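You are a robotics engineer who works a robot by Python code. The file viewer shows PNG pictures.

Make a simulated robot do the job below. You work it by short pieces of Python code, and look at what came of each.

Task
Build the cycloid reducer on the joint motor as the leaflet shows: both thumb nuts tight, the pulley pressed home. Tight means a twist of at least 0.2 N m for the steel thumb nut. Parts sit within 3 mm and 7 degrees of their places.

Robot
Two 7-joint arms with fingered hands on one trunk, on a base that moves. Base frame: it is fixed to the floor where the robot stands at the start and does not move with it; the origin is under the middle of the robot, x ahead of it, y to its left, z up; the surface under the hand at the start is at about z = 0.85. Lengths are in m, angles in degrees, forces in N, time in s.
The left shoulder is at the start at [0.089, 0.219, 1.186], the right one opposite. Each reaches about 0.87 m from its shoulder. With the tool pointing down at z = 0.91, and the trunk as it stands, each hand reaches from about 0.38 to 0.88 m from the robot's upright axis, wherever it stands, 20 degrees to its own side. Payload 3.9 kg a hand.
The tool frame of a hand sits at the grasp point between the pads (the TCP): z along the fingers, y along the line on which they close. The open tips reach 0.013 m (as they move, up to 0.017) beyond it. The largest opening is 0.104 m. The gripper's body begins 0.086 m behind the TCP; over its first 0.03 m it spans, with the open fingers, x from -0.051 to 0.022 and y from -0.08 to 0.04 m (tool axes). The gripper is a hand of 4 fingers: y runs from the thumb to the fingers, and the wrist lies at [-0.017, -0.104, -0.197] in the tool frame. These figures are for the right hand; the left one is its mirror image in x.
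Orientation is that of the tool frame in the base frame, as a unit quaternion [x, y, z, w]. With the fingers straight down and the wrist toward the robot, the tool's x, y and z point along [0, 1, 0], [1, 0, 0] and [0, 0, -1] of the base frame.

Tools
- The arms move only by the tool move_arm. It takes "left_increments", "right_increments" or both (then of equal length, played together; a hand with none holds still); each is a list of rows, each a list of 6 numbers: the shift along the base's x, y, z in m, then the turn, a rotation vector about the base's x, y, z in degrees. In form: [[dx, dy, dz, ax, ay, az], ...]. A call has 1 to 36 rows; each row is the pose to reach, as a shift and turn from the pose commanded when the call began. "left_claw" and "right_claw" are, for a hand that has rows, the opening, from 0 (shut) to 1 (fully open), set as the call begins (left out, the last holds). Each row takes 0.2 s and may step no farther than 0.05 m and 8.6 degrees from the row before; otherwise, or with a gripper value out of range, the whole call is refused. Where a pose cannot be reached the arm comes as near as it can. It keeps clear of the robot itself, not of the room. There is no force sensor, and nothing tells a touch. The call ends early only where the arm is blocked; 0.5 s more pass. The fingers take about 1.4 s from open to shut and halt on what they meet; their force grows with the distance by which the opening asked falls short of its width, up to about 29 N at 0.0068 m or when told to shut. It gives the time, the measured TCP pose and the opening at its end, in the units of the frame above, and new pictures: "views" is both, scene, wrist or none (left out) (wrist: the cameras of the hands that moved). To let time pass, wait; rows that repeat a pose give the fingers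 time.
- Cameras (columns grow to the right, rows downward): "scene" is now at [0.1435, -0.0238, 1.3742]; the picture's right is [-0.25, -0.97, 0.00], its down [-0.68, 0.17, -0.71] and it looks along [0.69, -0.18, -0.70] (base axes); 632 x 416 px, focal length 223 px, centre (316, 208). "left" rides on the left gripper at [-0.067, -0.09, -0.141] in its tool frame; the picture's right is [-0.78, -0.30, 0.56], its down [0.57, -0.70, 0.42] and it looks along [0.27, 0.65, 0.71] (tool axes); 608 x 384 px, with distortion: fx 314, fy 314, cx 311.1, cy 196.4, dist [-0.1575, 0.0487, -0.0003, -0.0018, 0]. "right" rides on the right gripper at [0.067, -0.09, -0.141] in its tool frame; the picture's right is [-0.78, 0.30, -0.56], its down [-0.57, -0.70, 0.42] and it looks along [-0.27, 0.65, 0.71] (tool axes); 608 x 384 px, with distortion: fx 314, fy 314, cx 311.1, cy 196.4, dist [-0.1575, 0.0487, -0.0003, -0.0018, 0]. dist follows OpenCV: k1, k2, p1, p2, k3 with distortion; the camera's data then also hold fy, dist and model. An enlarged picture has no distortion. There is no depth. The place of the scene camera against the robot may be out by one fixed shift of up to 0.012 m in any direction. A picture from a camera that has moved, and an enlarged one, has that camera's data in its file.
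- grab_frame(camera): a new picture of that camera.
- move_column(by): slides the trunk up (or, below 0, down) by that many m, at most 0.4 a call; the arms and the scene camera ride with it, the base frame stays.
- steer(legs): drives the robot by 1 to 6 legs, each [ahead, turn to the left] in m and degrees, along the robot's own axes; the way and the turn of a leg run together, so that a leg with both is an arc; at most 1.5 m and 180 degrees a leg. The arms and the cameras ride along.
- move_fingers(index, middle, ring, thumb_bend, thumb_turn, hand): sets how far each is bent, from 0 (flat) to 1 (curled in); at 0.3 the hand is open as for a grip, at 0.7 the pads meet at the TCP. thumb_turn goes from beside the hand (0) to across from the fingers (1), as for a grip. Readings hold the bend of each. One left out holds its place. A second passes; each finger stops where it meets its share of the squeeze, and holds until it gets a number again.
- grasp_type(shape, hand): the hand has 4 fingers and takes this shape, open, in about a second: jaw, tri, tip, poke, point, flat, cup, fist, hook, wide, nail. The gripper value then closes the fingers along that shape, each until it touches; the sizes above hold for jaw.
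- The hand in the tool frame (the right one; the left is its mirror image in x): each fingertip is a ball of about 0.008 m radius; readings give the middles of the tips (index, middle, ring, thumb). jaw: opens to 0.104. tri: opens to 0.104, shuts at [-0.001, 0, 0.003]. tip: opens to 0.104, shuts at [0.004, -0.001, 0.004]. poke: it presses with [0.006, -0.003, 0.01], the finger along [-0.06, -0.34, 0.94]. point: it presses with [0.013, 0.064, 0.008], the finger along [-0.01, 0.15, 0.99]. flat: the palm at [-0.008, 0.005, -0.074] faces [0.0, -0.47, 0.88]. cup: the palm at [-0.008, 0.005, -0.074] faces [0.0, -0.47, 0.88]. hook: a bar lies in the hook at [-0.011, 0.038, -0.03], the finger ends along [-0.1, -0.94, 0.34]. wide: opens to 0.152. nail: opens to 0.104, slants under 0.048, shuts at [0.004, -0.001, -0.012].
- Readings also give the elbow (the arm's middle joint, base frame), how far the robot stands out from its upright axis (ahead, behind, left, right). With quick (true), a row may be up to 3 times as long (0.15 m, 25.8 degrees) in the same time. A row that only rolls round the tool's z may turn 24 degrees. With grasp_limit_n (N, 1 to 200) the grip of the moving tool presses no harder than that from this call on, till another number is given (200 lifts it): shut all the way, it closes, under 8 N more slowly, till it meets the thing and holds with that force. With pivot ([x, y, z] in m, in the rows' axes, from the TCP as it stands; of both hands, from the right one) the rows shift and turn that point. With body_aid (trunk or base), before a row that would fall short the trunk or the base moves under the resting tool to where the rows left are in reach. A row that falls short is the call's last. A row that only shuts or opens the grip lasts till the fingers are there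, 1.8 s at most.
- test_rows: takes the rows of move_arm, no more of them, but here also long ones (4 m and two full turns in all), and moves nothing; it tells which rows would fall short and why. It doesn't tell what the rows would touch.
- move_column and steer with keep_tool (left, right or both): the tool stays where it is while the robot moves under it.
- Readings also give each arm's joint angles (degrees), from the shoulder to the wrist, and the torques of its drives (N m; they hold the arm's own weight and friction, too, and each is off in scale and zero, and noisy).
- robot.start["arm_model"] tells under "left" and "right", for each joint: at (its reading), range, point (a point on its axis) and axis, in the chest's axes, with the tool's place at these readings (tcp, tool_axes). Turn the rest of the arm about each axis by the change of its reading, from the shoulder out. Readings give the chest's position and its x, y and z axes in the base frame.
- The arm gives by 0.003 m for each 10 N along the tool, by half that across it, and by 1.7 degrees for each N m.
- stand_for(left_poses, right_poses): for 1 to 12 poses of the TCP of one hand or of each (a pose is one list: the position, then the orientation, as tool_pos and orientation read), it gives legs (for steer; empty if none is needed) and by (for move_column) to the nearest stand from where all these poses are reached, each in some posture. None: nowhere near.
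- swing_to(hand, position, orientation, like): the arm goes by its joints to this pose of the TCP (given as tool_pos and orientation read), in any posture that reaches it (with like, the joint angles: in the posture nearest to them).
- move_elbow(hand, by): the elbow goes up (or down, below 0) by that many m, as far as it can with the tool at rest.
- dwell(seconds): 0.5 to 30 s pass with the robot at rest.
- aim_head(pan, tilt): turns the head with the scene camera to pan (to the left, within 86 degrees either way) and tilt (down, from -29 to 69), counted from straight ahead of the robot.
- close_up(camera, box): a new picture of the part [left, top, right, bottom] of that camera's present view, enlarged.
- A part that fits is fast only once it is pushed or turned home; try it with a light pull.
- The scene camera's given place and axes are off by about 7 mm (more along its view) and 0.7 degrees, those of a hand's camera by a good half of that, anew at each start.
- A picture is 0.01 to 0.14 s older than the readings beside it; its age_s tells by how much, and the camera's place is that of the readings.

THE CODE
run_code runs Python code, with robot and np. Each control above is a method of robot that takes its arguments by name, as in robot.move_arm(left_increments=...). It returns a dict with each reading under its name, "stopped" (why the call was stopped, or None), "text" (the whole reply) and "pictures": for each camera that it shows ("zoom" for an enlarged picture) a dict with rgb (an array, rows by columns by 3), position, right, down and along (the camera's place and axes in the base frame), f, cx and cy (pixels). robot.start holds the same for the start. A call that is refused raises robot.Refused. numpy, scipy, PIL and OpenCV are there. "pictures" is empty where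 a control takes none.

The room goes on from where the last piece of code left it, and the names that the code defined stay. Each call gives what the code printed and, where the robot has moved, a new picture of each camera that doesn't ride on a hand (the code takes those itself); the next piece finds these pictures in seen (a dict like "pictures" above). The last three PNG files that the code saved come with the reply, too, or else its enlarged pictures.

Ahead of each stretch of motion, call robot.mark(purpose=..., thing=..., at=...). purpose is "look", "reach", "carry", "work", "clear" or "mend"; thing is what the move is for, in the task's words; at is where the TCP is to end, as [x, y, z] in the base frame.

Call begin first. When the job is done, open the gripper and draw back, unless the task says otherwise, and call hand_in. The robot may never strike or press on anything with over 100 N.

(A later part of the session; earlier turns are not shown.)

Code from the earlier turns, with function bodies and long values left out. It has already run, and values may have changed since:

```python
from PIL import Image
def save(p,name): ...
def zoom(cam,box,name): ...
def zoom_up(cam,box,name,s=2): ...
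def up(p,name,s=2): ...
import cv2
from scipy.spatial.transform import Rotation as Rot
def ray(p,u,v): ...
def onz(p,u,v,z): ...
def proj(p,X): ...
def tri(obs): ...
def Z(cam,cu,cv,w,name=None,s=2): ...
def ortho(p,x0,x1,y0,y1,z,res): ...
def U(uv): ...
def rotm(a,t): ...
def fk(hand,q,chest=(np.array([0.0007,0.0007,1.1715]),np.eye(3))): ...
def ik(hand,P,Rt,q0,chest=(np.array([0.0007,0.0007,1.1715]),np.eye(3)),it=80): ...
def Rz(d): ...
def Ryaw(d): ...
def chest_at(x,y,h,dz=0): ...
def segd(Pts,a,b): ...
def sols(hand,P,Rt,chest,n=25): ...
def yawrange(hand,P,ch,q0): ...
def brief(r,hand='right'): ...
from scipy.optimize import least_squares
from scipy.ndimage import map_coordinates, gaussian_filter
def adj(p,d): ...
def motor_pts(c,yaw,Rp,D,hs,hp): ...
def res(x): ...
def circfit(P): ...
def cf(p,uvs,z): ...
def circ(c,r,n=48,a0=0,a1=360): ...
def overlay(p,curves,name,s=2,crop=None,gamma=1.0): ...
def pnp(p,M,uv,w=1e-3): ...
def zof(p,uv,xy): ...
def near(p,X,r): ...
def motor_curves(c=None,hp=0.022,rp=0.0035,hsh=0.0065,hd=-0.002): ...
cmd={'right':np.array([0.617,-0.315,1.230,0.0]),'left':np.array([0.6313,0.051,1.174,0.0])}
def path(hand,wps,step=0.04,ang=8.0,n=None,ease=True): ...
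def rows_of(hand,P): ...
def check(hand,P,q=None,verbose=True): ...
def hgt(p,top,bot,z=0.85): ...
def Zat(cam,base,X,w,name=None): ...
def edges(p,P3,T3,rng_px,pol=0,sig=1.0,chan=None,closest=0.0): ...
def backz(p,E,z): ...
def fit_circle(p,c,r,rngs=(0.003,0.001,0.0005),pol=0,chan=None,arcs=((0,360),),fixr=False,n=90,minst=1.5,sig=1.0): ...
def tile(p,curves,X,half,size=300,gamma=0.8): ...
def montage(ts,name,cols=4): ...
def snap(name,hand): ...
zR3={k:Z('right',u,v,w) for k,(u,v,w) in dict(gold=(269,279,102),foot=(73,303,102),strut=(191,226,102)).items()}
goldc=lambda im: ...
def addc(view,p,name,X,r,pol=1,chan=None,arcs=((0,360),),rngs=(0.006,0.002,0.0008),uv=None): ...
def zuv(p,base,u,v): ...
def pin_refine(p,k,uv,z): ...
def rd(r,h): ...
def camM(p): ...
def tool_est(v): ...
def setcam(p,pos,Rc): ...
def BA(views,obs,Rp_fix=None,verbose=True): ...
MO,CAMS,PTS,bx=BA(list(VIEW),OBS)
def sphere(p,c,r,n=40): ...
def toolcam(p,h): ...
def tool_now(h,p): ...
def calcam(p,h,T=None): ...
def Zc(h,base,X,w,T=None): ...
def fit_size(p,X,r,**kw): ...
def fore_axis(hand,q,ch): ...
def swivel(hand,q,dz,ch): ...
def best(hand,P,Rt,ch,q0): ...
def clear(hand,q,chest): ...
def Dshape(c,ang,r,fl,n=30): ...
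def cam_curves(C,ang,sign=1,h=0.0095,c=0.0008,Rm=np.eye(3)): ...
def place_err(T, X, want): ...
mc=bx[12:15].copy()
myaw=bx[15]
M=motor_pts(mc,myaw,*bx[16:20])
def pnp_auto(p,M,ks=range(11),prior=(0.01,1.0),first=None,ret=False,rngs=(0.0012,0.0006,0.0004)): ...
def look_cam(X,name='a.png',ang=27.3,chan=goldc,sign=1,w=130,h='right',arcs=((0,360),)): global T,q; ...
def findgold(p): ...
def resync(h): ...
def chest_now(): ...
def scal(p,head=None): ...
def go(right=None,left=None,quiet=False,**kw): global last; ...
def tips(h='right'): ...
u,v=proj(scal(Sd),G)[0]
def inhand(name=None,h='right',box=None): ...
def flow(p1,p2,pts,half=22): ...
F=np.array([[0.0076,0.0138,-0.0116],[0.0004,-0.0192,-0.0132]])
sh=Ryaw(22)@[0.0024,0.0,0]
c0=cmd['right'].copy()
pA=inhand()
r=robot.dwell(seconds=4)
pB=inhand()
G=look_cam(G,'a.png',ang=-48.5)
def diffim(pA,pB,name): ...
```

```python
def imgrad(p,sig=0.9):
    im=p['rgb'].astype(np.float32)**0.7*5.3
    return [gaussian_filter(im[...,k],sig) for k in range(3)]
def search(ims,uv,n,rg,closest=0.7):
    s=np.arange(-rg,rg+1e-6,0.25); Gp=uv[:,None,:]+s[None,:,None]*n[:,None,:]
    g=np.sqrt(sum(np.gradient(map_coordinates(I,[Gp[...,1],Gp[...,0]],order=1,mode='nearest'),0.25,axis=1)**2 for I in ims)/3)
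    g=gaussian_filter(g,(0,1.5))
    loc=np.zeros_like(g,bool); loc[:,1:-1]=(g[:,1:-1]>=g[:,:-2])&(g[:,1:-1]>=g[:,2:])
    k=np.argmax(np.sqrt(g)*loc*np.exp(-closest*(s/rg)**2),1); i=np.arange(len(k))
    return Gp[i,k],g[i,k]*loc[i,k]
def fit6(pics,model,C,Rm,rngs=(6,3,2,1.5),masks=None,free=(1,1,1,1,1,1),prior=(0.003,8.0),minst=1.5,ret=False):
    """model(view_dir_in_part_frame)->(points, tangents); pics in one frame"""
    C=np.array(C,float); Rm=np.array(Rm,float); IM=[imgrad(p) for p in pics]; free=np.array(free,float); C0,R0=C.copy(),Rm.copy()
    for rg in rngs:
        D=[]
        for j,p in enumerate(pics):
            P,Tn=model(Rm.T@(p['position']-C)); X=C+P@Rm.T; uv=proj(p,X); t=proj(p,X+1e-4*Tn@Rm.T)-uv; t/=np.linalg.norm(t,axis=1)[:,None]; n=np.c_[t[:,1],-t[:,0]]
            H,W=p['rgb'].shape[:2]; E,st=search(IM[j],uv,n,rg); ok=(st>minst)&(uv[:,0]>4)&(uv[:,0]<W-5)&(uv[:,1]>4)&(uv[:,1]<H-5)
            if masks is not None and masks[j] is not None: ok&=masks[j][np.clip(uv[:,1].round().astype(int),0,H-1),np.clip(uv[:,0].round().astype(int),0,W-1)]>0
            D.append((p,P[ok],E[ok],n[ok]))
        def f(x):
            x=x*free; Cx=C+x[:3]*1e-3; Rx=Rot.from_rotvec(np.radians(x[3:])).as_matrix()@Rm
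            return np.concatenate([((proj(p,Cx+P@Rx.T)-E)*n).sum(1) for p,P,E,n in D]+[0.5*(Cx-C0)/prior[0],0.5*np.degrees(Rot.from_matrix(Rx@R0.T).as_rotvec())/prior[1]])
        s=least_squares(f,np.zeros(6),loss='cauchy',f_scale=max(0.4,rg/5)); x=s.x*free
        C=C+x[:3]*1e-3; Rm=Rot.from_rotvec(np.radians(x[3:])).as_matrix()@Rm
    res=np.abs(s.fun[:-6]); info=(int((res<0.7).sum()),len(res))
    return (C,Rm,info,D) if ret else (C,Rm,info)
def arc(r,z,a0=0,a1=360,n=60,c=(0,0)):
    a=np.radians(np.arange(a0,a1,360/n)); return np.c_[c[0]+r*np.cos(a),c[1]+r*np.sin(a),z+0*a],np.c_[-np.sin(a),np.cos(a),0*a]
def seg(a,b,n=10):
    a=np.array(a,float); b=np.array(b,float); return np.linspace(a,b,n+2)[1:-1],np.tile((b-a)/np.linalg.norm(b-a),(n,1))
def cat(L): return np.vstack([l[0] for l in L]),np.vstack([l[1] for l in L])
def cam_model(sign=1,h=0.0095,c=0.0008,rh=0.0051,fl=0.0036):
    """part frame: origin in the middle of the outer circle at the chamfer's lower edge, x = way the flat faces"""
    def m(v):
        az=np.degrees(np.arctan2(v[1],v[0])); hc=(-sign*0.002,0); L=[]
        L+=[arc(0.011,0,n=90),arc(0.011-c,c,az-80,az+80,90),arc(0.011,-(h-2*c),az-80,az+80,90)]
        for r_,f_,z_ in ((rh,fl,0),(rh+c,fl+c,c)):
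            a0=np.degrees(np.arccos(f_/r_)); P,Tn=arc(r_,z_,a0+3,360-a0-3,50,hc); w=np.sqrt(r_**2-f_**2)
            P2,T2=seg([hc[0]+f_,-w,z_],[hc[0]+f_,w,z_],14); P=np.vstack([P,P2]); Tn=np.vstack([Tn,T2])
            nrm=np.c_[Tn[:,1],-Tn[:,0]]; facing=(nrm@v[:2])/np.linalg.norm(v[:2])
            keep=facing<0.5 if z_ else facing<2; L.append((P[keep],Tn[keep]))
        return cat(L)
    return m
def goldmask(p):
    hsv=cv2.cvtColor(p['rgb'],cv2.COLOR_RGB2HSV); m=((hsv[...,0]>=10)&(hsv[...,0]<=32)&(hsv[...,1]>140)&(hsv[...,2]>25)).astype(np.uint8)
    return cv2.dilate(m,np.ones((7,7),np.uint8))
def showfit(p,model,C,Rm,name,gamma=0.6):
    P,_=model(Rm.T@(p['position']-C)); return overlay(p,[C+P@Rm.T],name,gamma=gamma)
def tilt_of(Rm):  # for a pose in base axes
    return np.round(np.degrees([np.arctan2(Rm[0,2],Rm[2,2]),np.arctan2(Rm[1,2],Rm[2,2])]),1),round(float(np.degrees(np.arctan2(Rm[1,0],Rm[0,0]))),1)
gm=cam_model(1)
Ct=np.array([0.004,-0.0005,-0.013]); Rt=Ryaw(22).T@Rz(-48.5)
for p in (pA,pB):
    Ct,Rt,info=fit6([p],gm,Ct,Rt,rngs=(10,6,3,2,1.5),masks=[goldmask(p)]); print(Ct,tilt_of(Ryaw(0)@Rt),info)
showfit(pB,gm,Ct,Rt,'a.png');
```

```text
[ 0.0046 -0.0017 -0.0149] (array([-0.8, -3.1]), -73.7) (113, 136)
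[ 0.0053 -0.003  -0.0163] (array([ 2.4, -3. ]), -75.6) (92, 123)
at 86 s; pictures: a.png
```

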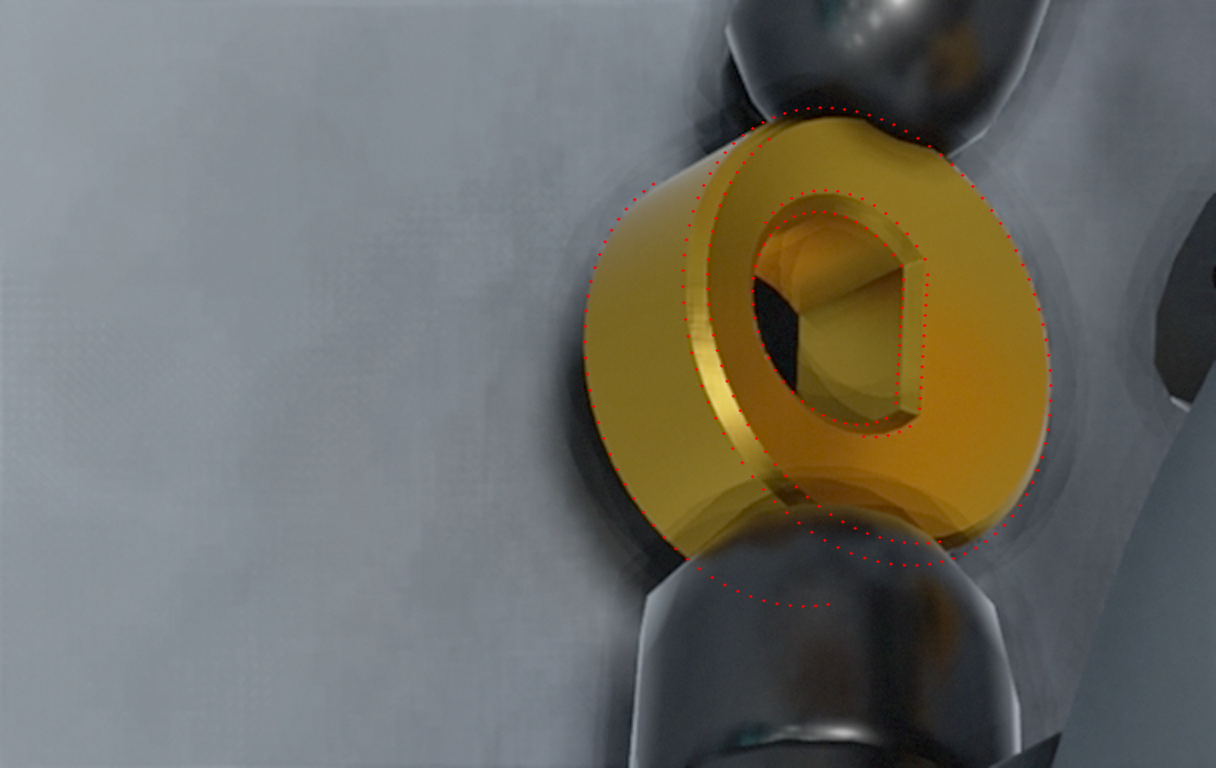

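```python
p3=setcam(zR3['gold'],*CAMS['R3'][:2]); C3=PTS['gold'].copy()
for h in (0.0093,0.0095,0.0097,0.0099,0.0101):
    C,Rm,info,D=fit6([p3],cam_model(1,h=h),C3,Rz(27.3),rngs=(5,3,2,1.5),masks=[goldmask(p3)],free=(1,1,1,0,0,1),ret=True); 
    p,P,E,n=D[0]; e=((proj(p,C+P@Rm.T)-E)*n).sum(1); print(h,C,tilt_of(Rm),info,'bottom res',np.median(e[P[:,2]<-0.005]).round(2))
def multi(pics,model,C,Rm,masks,tl=(-8,-4,0,4,8),rngs=(7,4,2,1.5)):
    out=[]
    for a in tl:
        for b in tl:
            c,r_,info=fit6(pics,model,C,Rot.from_rotvec(np.radians([a,b,0])).as_matrix()@Rm,rngs=rngs,masks=masks); out.append((info[0],c,r_,info))
    return max(out,key=lambda o:o[0])[1:]
for h in (0.0095,0.0099):
  for p in (pA,pB):
    Ct,Rt,info=multi([p],cam_model(1,h=h),[0.004,-0.0007,-0.0135],Ryaw(22).T@Rz(-51),[goldmask(p)],tl=(-6,0,6)); print(h,Ct,tilt_of(Ryaw(0)@Rt),info)
showfit(pB,cam_model(1,h=h),Ct,Rt,'a.png');
```

```text
0.0093 [ 0.6414 -0.      0.8593] (array([0., 0.]), 26.0) (194, 209) bottom res 0.01
0.0095 [ 0.6414 -0.      0.8594] (array([0., 0.]), 26.0) (196, 208) bottom res 0.36
0.0097 [0.6414 0.     0.8593] (array([0., 0.]), 26.1) (192, 206) bottom res -0.48
0.0099 [0.6414 0.     0.8593] (array([0., 0.]), 26.1) (187, 203) bottom res -0.76
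0.0101 [0.6414 0.     0.8593] (array([0., 0.]), 26.1) (187, 203) bottom res -0.76
0.0095 [ 0.0039 -0.0007 -0.0135] (array([-0.9, -1.8]), -73.5) (120, 136)
0.0095 [ 0.004  -0.0011 -0.0135] (array([ 2.1, -1.5]), -72.1) (114, 138)
0.0099 [ 0.0045 -0.0016 -0.0146] (array([-1. , -2.6]), -73.7) (137, 159)
0.0099 [ 0.0044 -0.0017 -0.0143] (array([ 1.9, -2.2]), -72.9) (124, 149)
at 86 s; pictures: a.png
```

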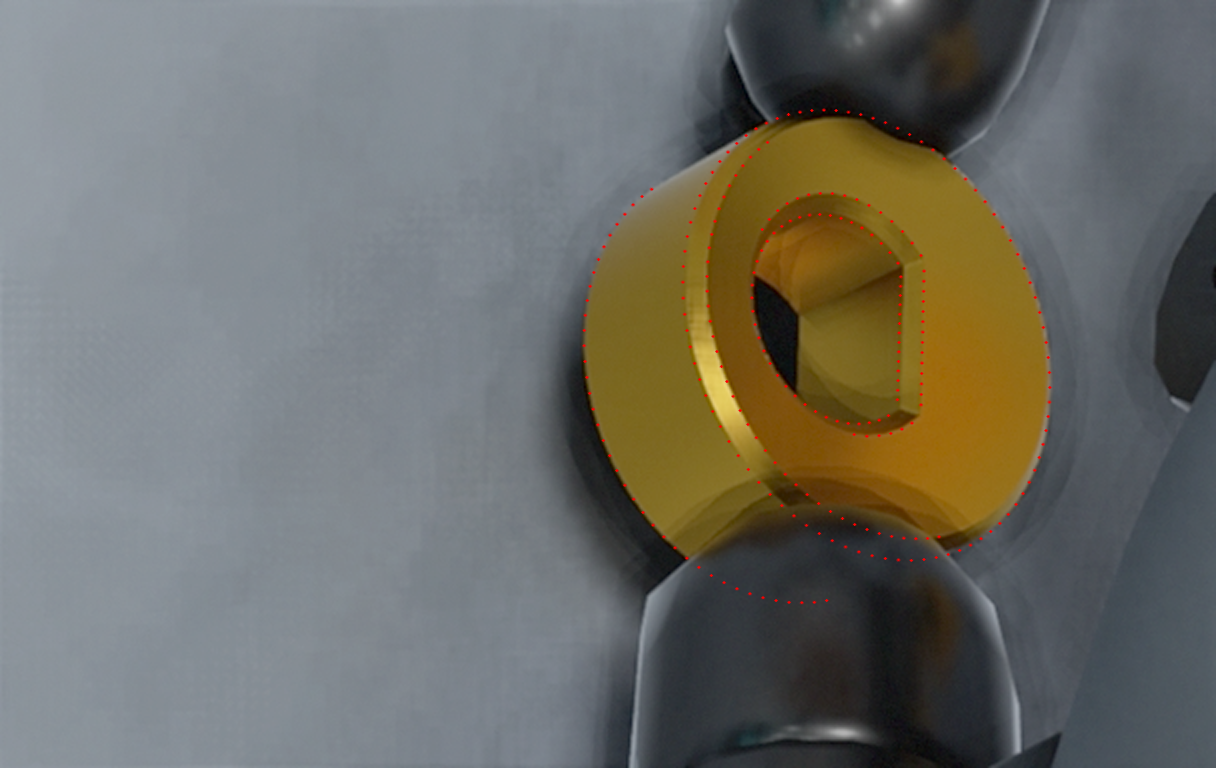

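```python
gm=cam_model(1,h=0.0095)
r=robot.dwell(seconds=10); last=r; tips(); print(r['right_grip_width'])
pC=inhand(); diffim(pB,pC,'b.png')
Ct,Rt,info=multi([pC],gm,[0.004,-0.0007,-0.0135],Ryaw(22).T@Rz(-51),[goldmask(pC)],tl=(-6,0,6)); print(Ct,tilt_of(Ryaw(0)@Rt),info)
showfit(pC,gm,Ct,Rt,'a.png'); Z('scene',u,v,50,'c.png');
```

```text
tips [[0.0095, 0.0148, -0.012], [-0.0109, -0.0043, -0.0488], [-0.0294, -0.006, -0.0581], [0.0014, -0.0188, -0.0131]] [0.73, 0.95, 0.98, 0.5, 1.0]
0.0186
[ 0.0038 -0.0009 -0.0132] (array([ 2. , -1.4]), -72.2) (118, 144)
at 96 s; pictures: scene, b.png, a.png, c.png
```

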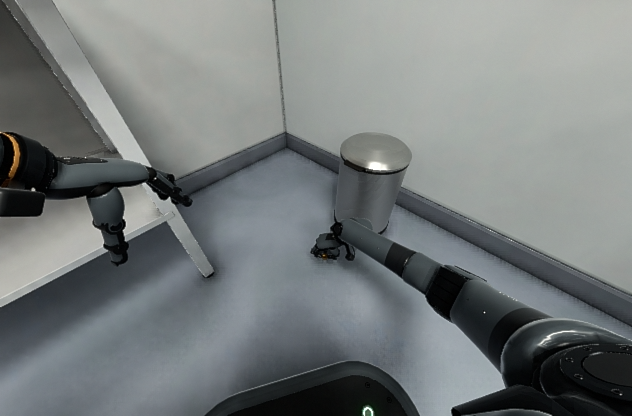

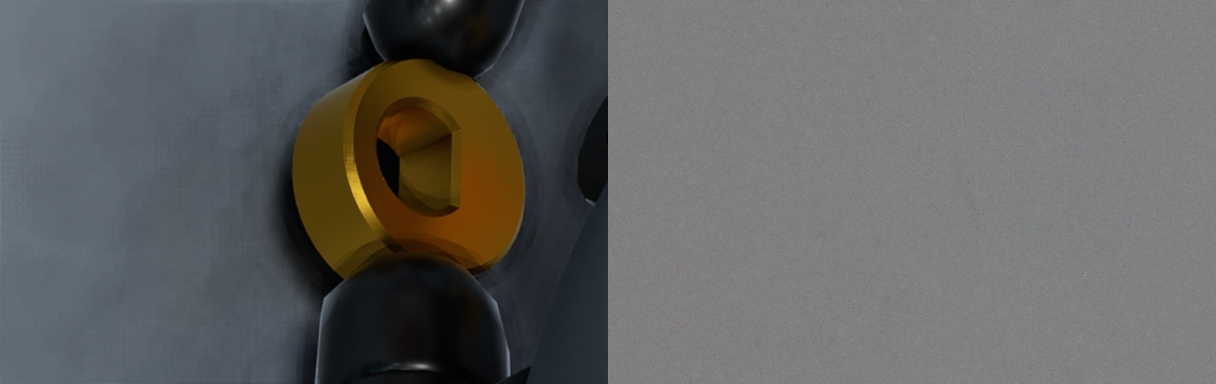

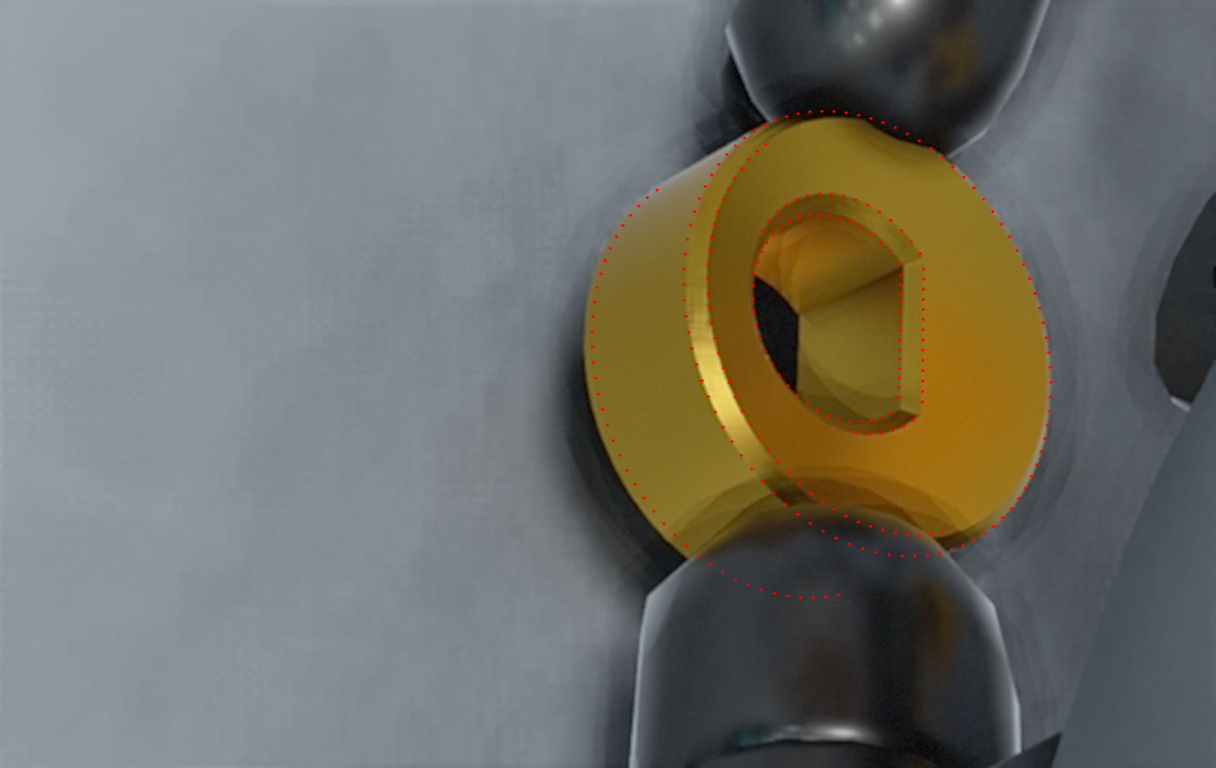

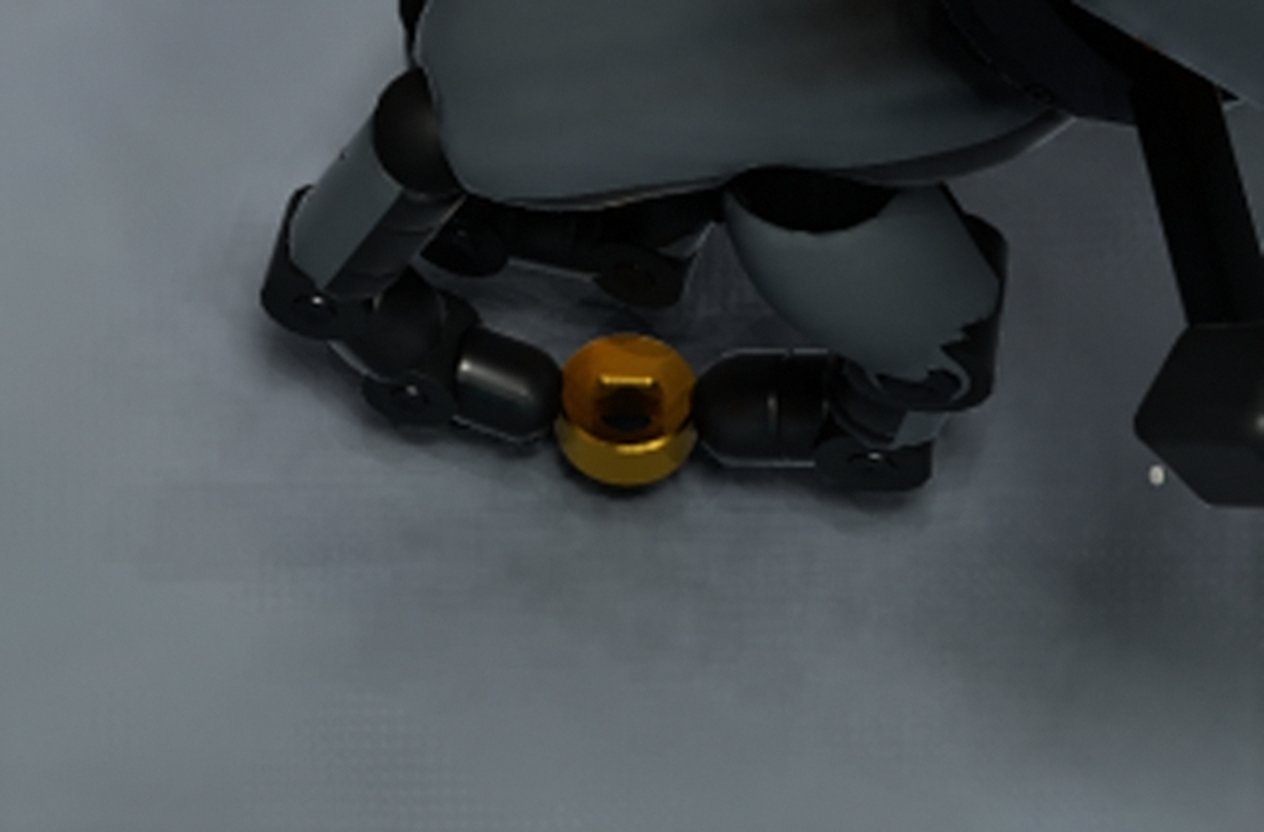

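```python
def held(tag,ref=None):
    p=inhand(); Ct,Rt,info=fit6([p],gm,HELD[0],HELD[1],rngs=(8,4,2,1.5),masks=[goldmask(p)]); print(tag,'grip',last['right_grip_width'],Ct,tilt_of(Ryaw(0)@Rt),info,'gold px',int(goldmask(p).sum())); return p,Ct,Rt,info
HELD=(Ct,Rt)
Pr=path('right',[[0.10,-0.865,0.10,21],[-0.026,-0.906,0.505,14]],step=0.03); check('right',Pr)
r=go(right=Pr); pD,Ct,Rt,info=held('up'); diffim(pC,pD,'a.png')
if info[0]>80 and abs(Ct[2]-HELD[0][2])<0.0015:
    r=robot.move_column(by=0.4); last=r; r=robot.move_column(by=0.1); last=r; pE,Ct,Rt,info=held('column'); diffim(pD,pE,'b.png'); brief(r)
```

```text
right 19 rows; min clearance {'fore': 0.941, 'wrist': 0.941, 'upper': 0.935, 'hand': 0.949, 'cam': 0.941, 'low': 0.342, 'motor': 0.949} end q [ 27.  79.   3. 115. 102. -83. -10.] elbow [-0.4265 -0.87    0.5385]
right t 100.6 cmd [-0.026 -0.906  0.505 14.   ] err mm [-0.9  1.6 -2.2] rot [-0.14 -0.18 -0.03] grip 0.0185 tau [9.83, 10.53, 7.7, 0.05, -0.39, 0.66, 0.03]
up grip 0.0185 [ 0.004  -0.0014 -0.014 ] (array([ 1.2, -2.6]), -71.4) (102, 137) gold px 28154
column grip 0.0185 [ 0.0042 -0.0016 -0.0144] (array([ 1.5, -2.8]), -72.0) (108, 145) gold px 33696
t 107.9 stopped None
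  right tool_pos [-0.0271, -0.9043, 1.0015]
  right orientation [0.616, 0.788, 0.0, 0.002]
  right grip_width 0.0185
  right shape nail
  right bend [0.73, 0.95, 0.98, 0.5, 1.0]
  right fingertips [[0.0095, 0.0148, -0.012], [-0.0109, -0.0056, -0.0493], [-0.0294, -0.006, -0.0581], [0.0014, -0.0188, -0.0131]]
  right joint angles [25.5, 78.5, 3.6, 115.9, 101.1, -82.6, -10.2]
  right joint torques [9.85, 10.74, 7.94, 0.5, -0.34, 0.62, 0.13]
  right elbow [-0.4274, -0.8689, 1.0377]
  chest [-0.2828, -0.3642, 1.0656] base [-0.2839, -0.3662, -34.3]
at 108 s; pictures: scene, a.png, b.png
```

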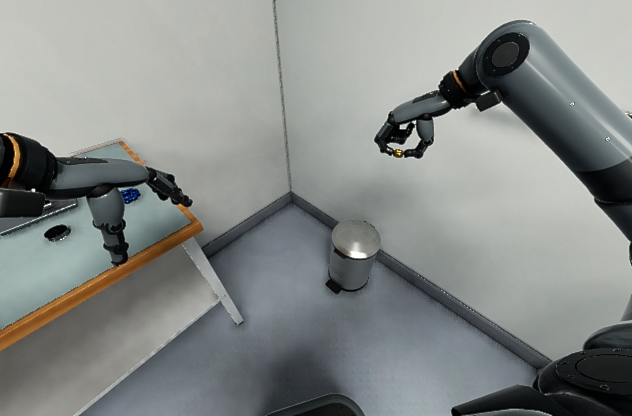

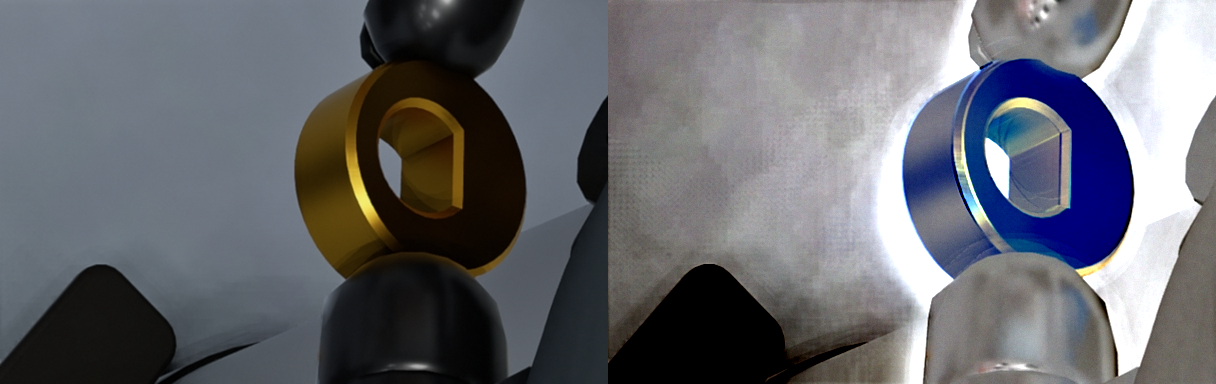

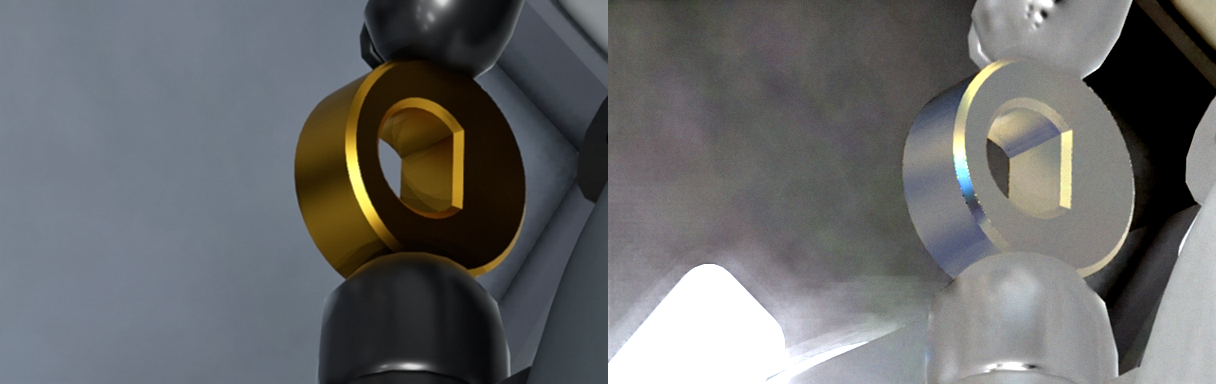

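```python
r=robot.steer(legs=[[0,-25.7],[-0.423,0],[0,60]]); last=r; print(r['stopped'],r['robot x, y, heading'],r['chest position'],r['chest axes']); pF,Ct,Rt,info=held('drive')
resync('right'); resync('left'); print(cmd)
cx,cy=r['chest position'][:2]
Pl=path('left',[[cx+0.56,cy+0.37,1.20,-15]]); print(robot.test_rows(left_increments=rows_of('left',Pl))['text'][:100])
r=go(left=Pl); brief(r,'left'); pG,Ct,Rt,info=held('left arm'); diffim(pE,pG,'a.png')
```

```text
None [-0.4874, -0.001, -1.2] [-0.4874, 0.0002, 1.0654] [[0.9997, -0.0234, -0.0005], [0.0234, 0.9997, 0.0002], [0.0005, -0.0002, 1.0]]
drive grip 0.0185 [ 0.0037 -0.0014 -0.0141] (array([ 1.6, -3.2]), -69.9) (117, 152) gold px 38956
{'right': array([ 0.0208, -0.3156,  1.0027, 47.036 ]), 'left': array([ -0.0629,   0.1509,   1.0005, -30.8232])}
every row is in reach
left fingertips at the last pose, as now bent (base frame): [[0.126, 0.344, 1.
left t 117.6 cmd [  0.0726   0.3702   1.2    -15.    ] err mm [-2.7  0.2  0.5] rot [-0.23  0.11 -0.11] grip 0.1038 tau [10.72, 8.08, 7.34, -1.79, -1.0, 0.9, -0.12]
t 117.6 stopped None
  left tool_pos [0.0699, 0.3704, 1.2005]
  left orientation [0.794, 0.608, -0.002, 0.001]
  left grip_width 0.1038
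  left shape jaw
  left bend [0.3, 0.3, 0.3, 0.3, 0.98]
  left fingertips [[-0.012, 0.0582, 0.0034], [0.0112, 0.0596, 0.0048], [0.0346, 0.0598, -0.001], [0.0, -0.0603, 0.0009]]
  left joint angles [-30.0, 127.9, 58.4, 81.7, 121.4, -76.6, 4.8]
  left joint torques [10.72, 8.08, 7.34, -1.79, -1.0, 0.9, -0.12]
  left elbow [-0.3414, 0.4401, 1.2408]
  chest [-0.4877, -0.0011, 1.0656] base [-0.4874, -0.001, -1.3]
left arm grip 0.0185 [ 0.0036 -0.0013 -0.014 ] (array([ 1.9, -3. ]), -69.9) (121, 155) gold px 38820
at 118 s; pictures: scene, a.png
```

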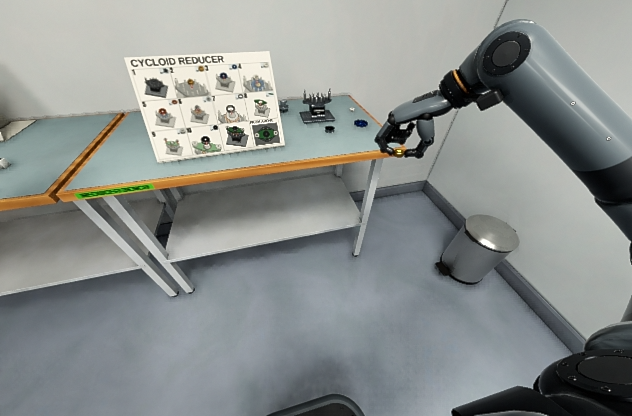

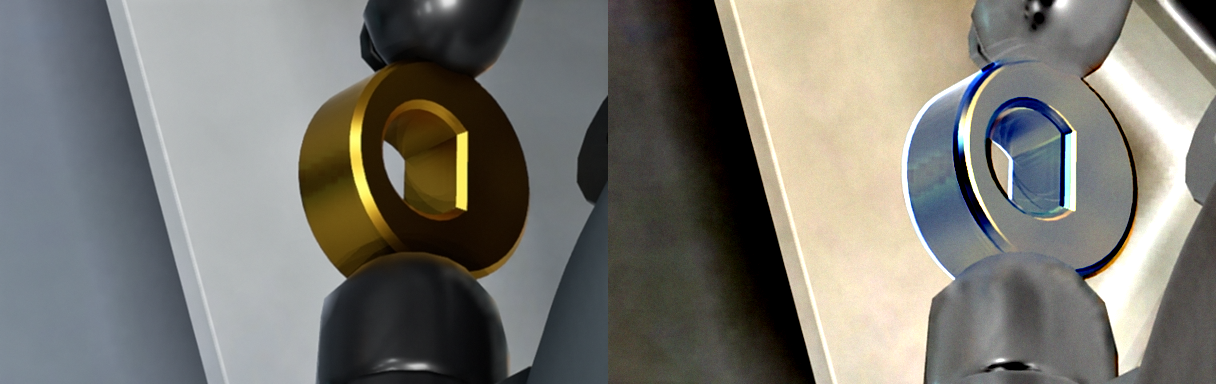

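```python
r=robot.steer(legs=[[0.595,1.3]]); last=r; print(r['stopped'],r['robot x, y, heading'],r['chest position'],r['chest axes']); pH,Ct,Rt,info=held('bench')
resync('right'); resync('left'); print(cmd)
Rx=robot.grab_frame(camera='right')['pictures']['right']; T=tool_now('right',Rx)
qm=Zc('right',Rx,mc,260); overlay(qm,[circ(x,0.002,12) for x in M],'a.png')
Sx=r['pictures']['scene']; u,v=proj(scal(Sx),mc+[0,0,0.025])[0]; sm=scal(Z('scene',u,v,85)); overlay(sm,[circ(x,0.002,12) for x in M],'b.png')
```

```text
None [0.1022, -0.0088, 0.0] [0.1052, -0.0065, 1.0662] [[1.0, 0.0024, 0.0007], [-0.0024, 1.0, 0.0], [-0.0007, 0.0, 1.0]]
bench grip 0.0185 [ 0.0042 -0.002  -0.0152] (array([ 1.5, -4. ]), -67.6) (86, 110) gold px 32096
{'right': array([ 0.6217, -0.3095,  1.0034, 48.4185]), 'left': array([  0.6537,   0.3768,   1.2012, -13.4854])}
at 121 s; pictures: scene, a.png, b.png
```

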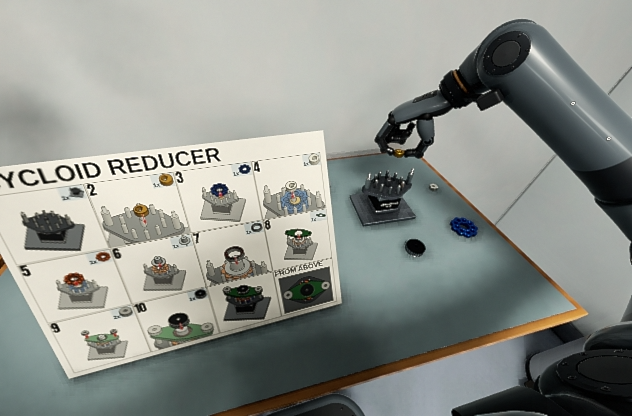

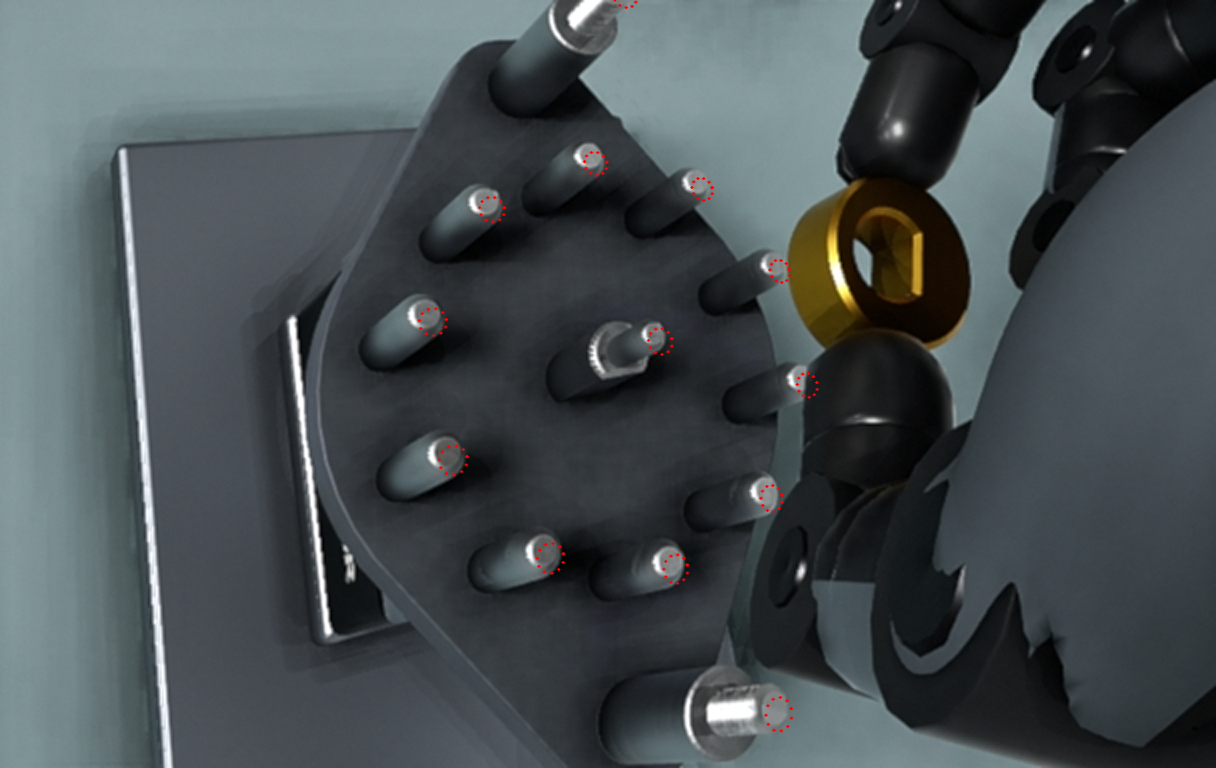

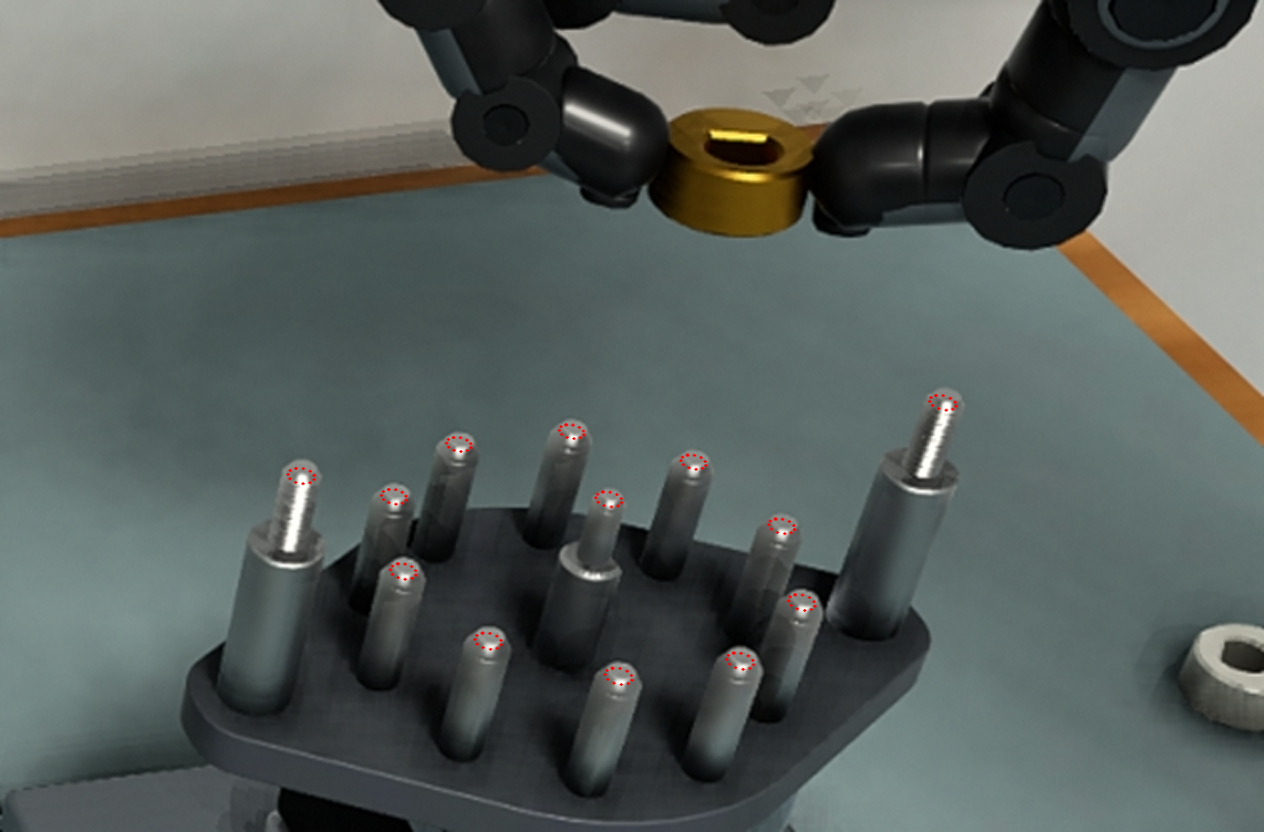

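```python
mc=np.array([0.6162,-0.3018,0.9478]); M=motor_pts(mc,myaw,0.032,0.053,0.021,0.0095)
def regR(h='right',w=260,ks=range(13),X=None,name=None):
    """tool pose from the pins (hand camera)"""
    p=robot.grab_frame(camera=h)['pictures'][h]; T0=tool_now(h,p); qm=Zc(h,p,mc if X is None else X,w,T0)
    q,d_,ok,e=pnp_auto(qm,M,ks=ks,ret=True,rngs=(0.002,0.0008,0.0004),prior=(0.0015,0.25))
    Rt=camM(q)@MO[h][1].T; t=q['position']-Rt@MO[h][0]
    print('reg',h,ok,e,'tool',t,'vs read',np.round((t-T0[0])*1e3,1),'vs cmd',np.round((t-cmd[h][:3])*1e3,1),'rot',np.round(np.degrees(Rot.from_matrix(Rt@Ryaw(cmd[h][3]).T).as_rotvec()),2))
    if name: overlay(q,[circ(x,0.002,12) for x in M],name)
    return (t,Rt),q,p
def regS(X=None,w=85,ks=range(13),name=None):
    p=scal(robot.grab_frame(camera='scene')['pictures']['scene']); u,v=proj(p,mc+[0,0,0.015] if X is None else X)[0]; sm=scal(Z('scene',u,v,w))
    q,d_,ok,e=pnp_auto(sm,M,ks=ks,ret=True,rngs=(0.002,0.001,0.0006),prior=(0.002,0.2)); print('reg scene',ok,e,np.round(d_[:3]*1e3,1),np.round(np.degrees(d_[3:]),2))
    if name: overlay(q,[circ(x,0.002,12) for x in M],name)
    return q
T,qm,Rx=regR(name='c.png'); qs=regS(mc+[0,0,0.03])
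C=T[0]+T[1]@HELD[0]; Rm=T[1]@HELD[1]; qc=Zc('right',Rx,C,105,T)
for h_ in (0.0095,0.0099):
    C1,Rm1,info=multi([qc,qs],cam_model(1,h=h_),C,Rz(2)@Rm,[goldmask(qc),goldmask(qs)],tl=(-4,0,4)); print(h_,C1,tilt_of(Rm1),info,'in tool',T[1].T@(C1-T[0]))
showfit(qc,cam_model(1,h=h_),C1,Rm1,'a.png'); P,_=cam_model(1,h=h_)(Rm1.T@(qs['position']-C1)); montage([tile(qs,[C1+P@Rm1.T],C1,0.022,700)],'b.png',1)
```

```text
reg right [0, 1, 2, 3, 4, 5, 6, 7, 8, 9, 10, 12] [0.7 0.1 0.4 0.5 1.  0.8 1.  0.4 0.1 0.4 0.2 0.7] tool [ 0.6222 -0.3095  1.0029] vs read [ 0.6 -0.8 -0.1] vs cmd [ 0.5 -0.  -0.5] rot [-0.18 -0.33  0.03]
reg scene [0, 1, 2, 3, 4, 5, 6, 7, 8, 9, 10] [0.1 0.2 0.2 0.2 0.1 0.1 0.2 0.1 0.1 0.1 0.2] [ 0.9 -0.1 -2. ] [-0.09 -0.03 -0.01]
0.0095 [ 0.6194 -0.3078  1.0158] (array([ 2.7, -0.8]), -18.8) (222, 277) in tool [ 0.0031 -0.0006 -0.013 ]
0.0099 [ 0.6194 -0.308   1.0158] (array([2.7, 0. ]), -24.8) (235, 314) in tool [ 0.003  -0.0007 -0.0129]
at 121 s; pictures: c.png, a.png, b.png
```

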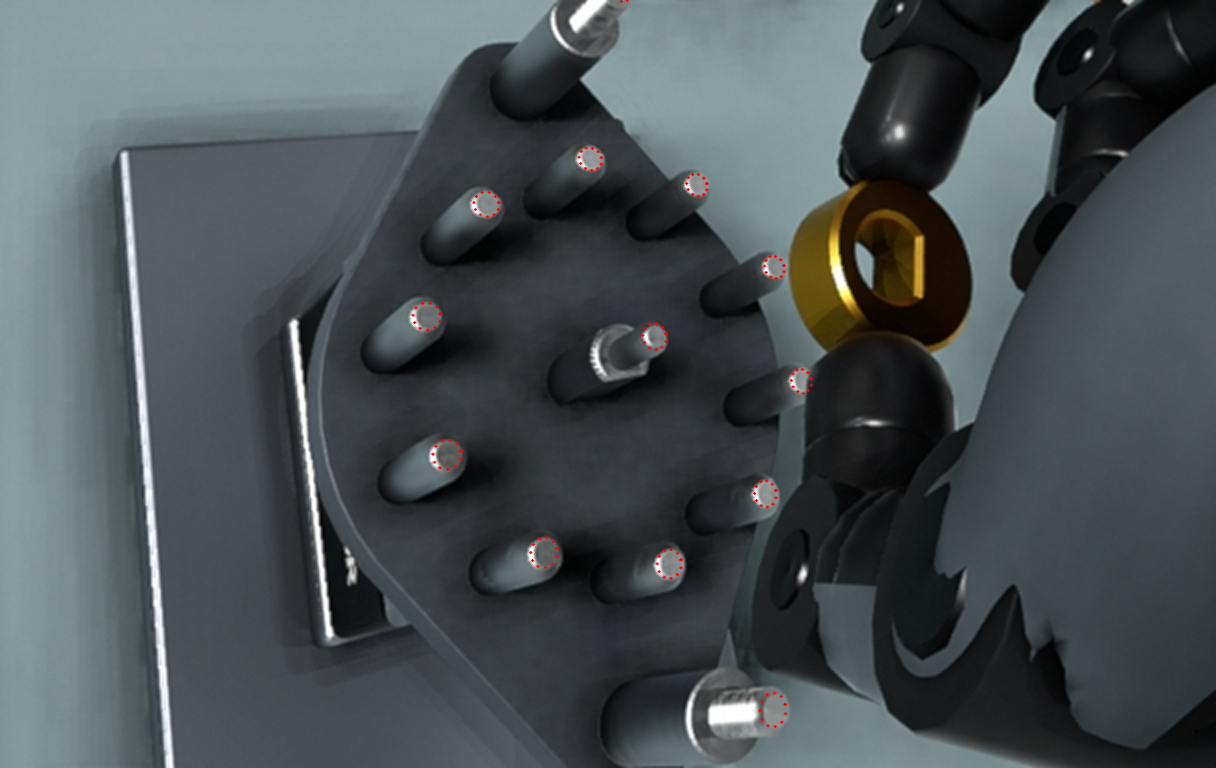

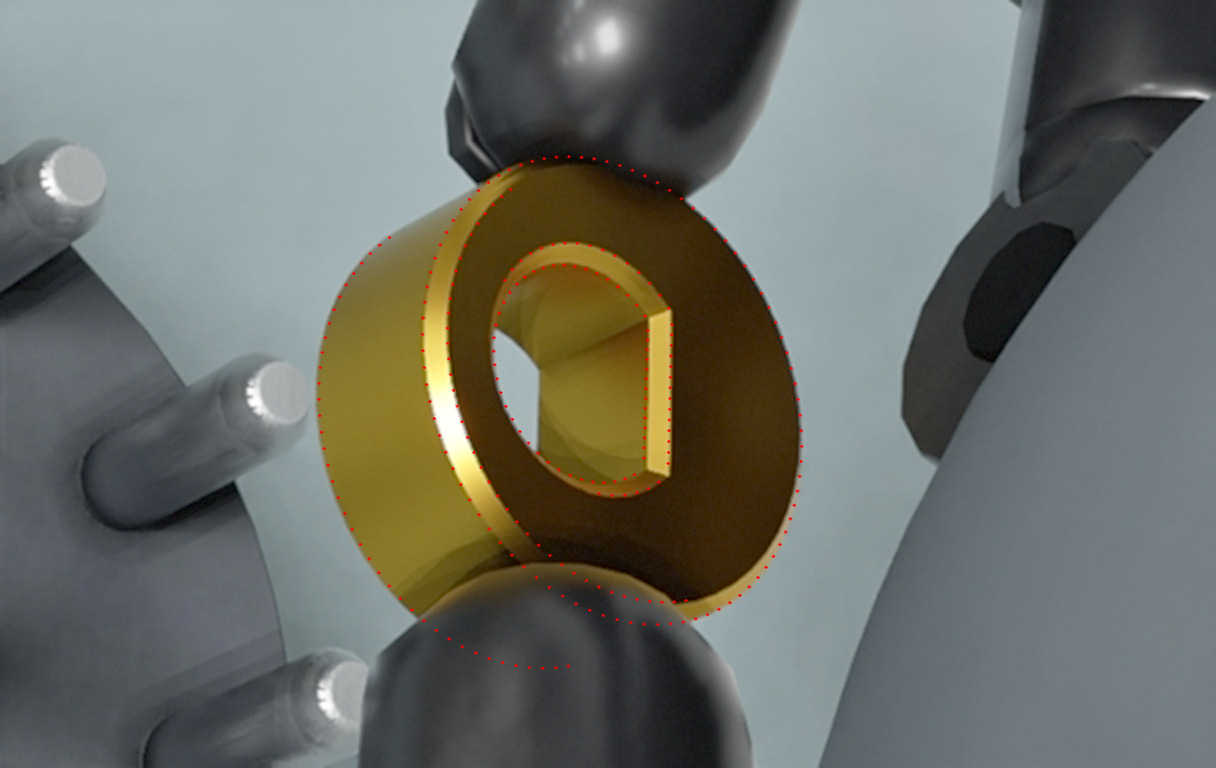

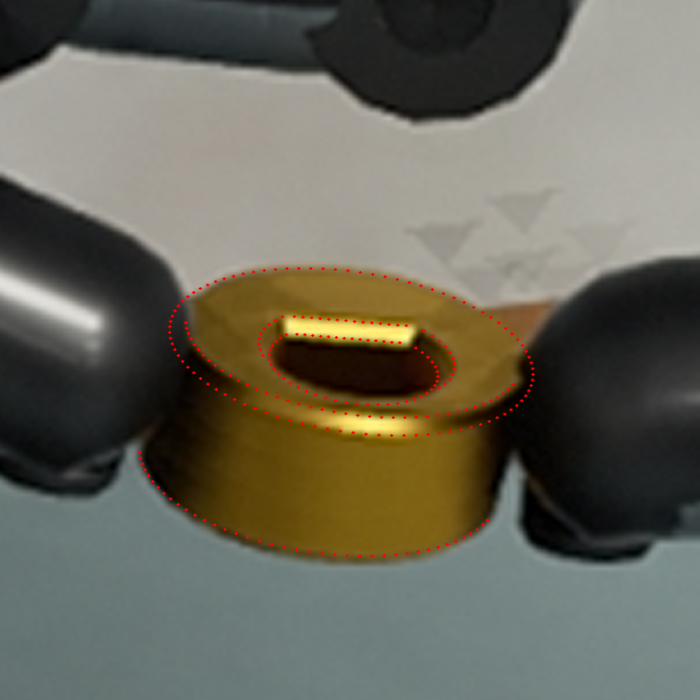

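```python
CH=0.0099; gm=cam_model(1,h=CH)
def flatdir(p,C,Rm,a,b,z):
    n=Rm[:,2]; out=[]
    for uv in (a,b):
        o,d=ray(p,*U(uv)); out.append(o+d*((C+z*n-o)@n)/(d@n))
    t=out[1]-out[0]; return np.degrees(np.arctan2(t[1],t[0]))+90
print(flatdir(qc,C1,Rm1,(671,310),(670,477),0.0008),flatdir(qc,C1,Rm1,(649,316),(647,470),0))
HELD=(T[1].T@(C1-T[0]),T[1].T@Rm1)
def aim(T,Xpart,target,dyaw=0,h='right'):
    """command that brings the point Xpart (base frame, riding with the hand) to target, with the hand turned by dyaw"""
    tool=np.array(target)-Rz(dyaw)@(Xpart-T[0]); return np.r_[cmd[h][:3]+tool-T[0],cmd[h][3]+dyaw]
FLAT=myaw-180
Hb=C1+Rm1@[-0.002,0,-(CH-0.0008)]
tg=aim(T,Hb,[mc[0],mc[1],0.9615],FLAT-tilt_of(Rm1)[1]); print(tg)
robot.mark(purpose='carry',thing='gold cam',at=[float(tg[0]),float(tg[1]),0.939])
Pr=path('right',[tg+[0,0,0.02,15],tg],step=0.012); check('right',Pr)
r=go(right=Pr)
T,qm,Rx=regR(ks=[0,1,2,6,7,8,9,10,11],name='c.png')
C=T[0]+T[1]@HELD[0]; Rm=T[1]@HELD[1]; qc=Zc('right',Rx,C,105,T)
C1,Rm1,info=fit6([qc],gm,C,Rm,rngs=(5,3,2,1.5),masks=[goldmask(qc)],prior=(0.0003,2)); print(C1,tilt_of(Rm1),info,'in tool',T[1].T@(C1-T[0]))
print('hole err mm',(C1+Rm1@[-0.002,0,-(CH-0.0008)]-mc)*1e3); showfit(qc,gm,C1,Rm1,'a.png'); qs=regS(name='b.png')
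```

```text
-23.313098910722942 -23.542430133847148
[  0.6154  -0.3074   0.9581 -19.5862]
right 11 rows; min clearance {'fore': 0.156, 'wrist': 0.156, 'upper': 0.324, 'hand': 0.178, 'cam': 0.096, 'low': 1.04, 'motor': 0.189} end q [ 25.  90. -14. 136.  63. -84.  73.] elbow [ 0.2488 -0.5117  1.0827]
right t 123.6 cmd [  0.6154  -0.3074   0.9581 -19.5862] err mm [ 0.9 -1.3 -0.6] rot [0.09 0.07 0.05] grip 0.0185 tau [8.62, 8.68, 7.86, -0.35, -1.18, 0.22, 0.01]
reg right [0, 1, 2, 8, 9, 11] [1.2 0.5 0.2 0.6 1.  0.4] tool [ 0.6174 -0.3095  0.9559] vs read [ 1.4 -0.8 -1.2] vs cmd [ 2.  -2.2 -2.1] rot [0.21 0.14 0.35]
[ 0.6173 -0.3057  0.9701] (array([ 1.3, -4.1]), -91.3) (140, 162) in tool [ 0.0036 -0.0015 -0.0141]
hole err mm [ 0.927  -1.201  13.3696]
reg scene [0, 1, 2] [0.1 0.2 0.1] [-0.1 -0.1 -0.2] [ 0.    0.02 -0.  ]
at 124 s; pictures: scene, c.png, a.png, b.png
```

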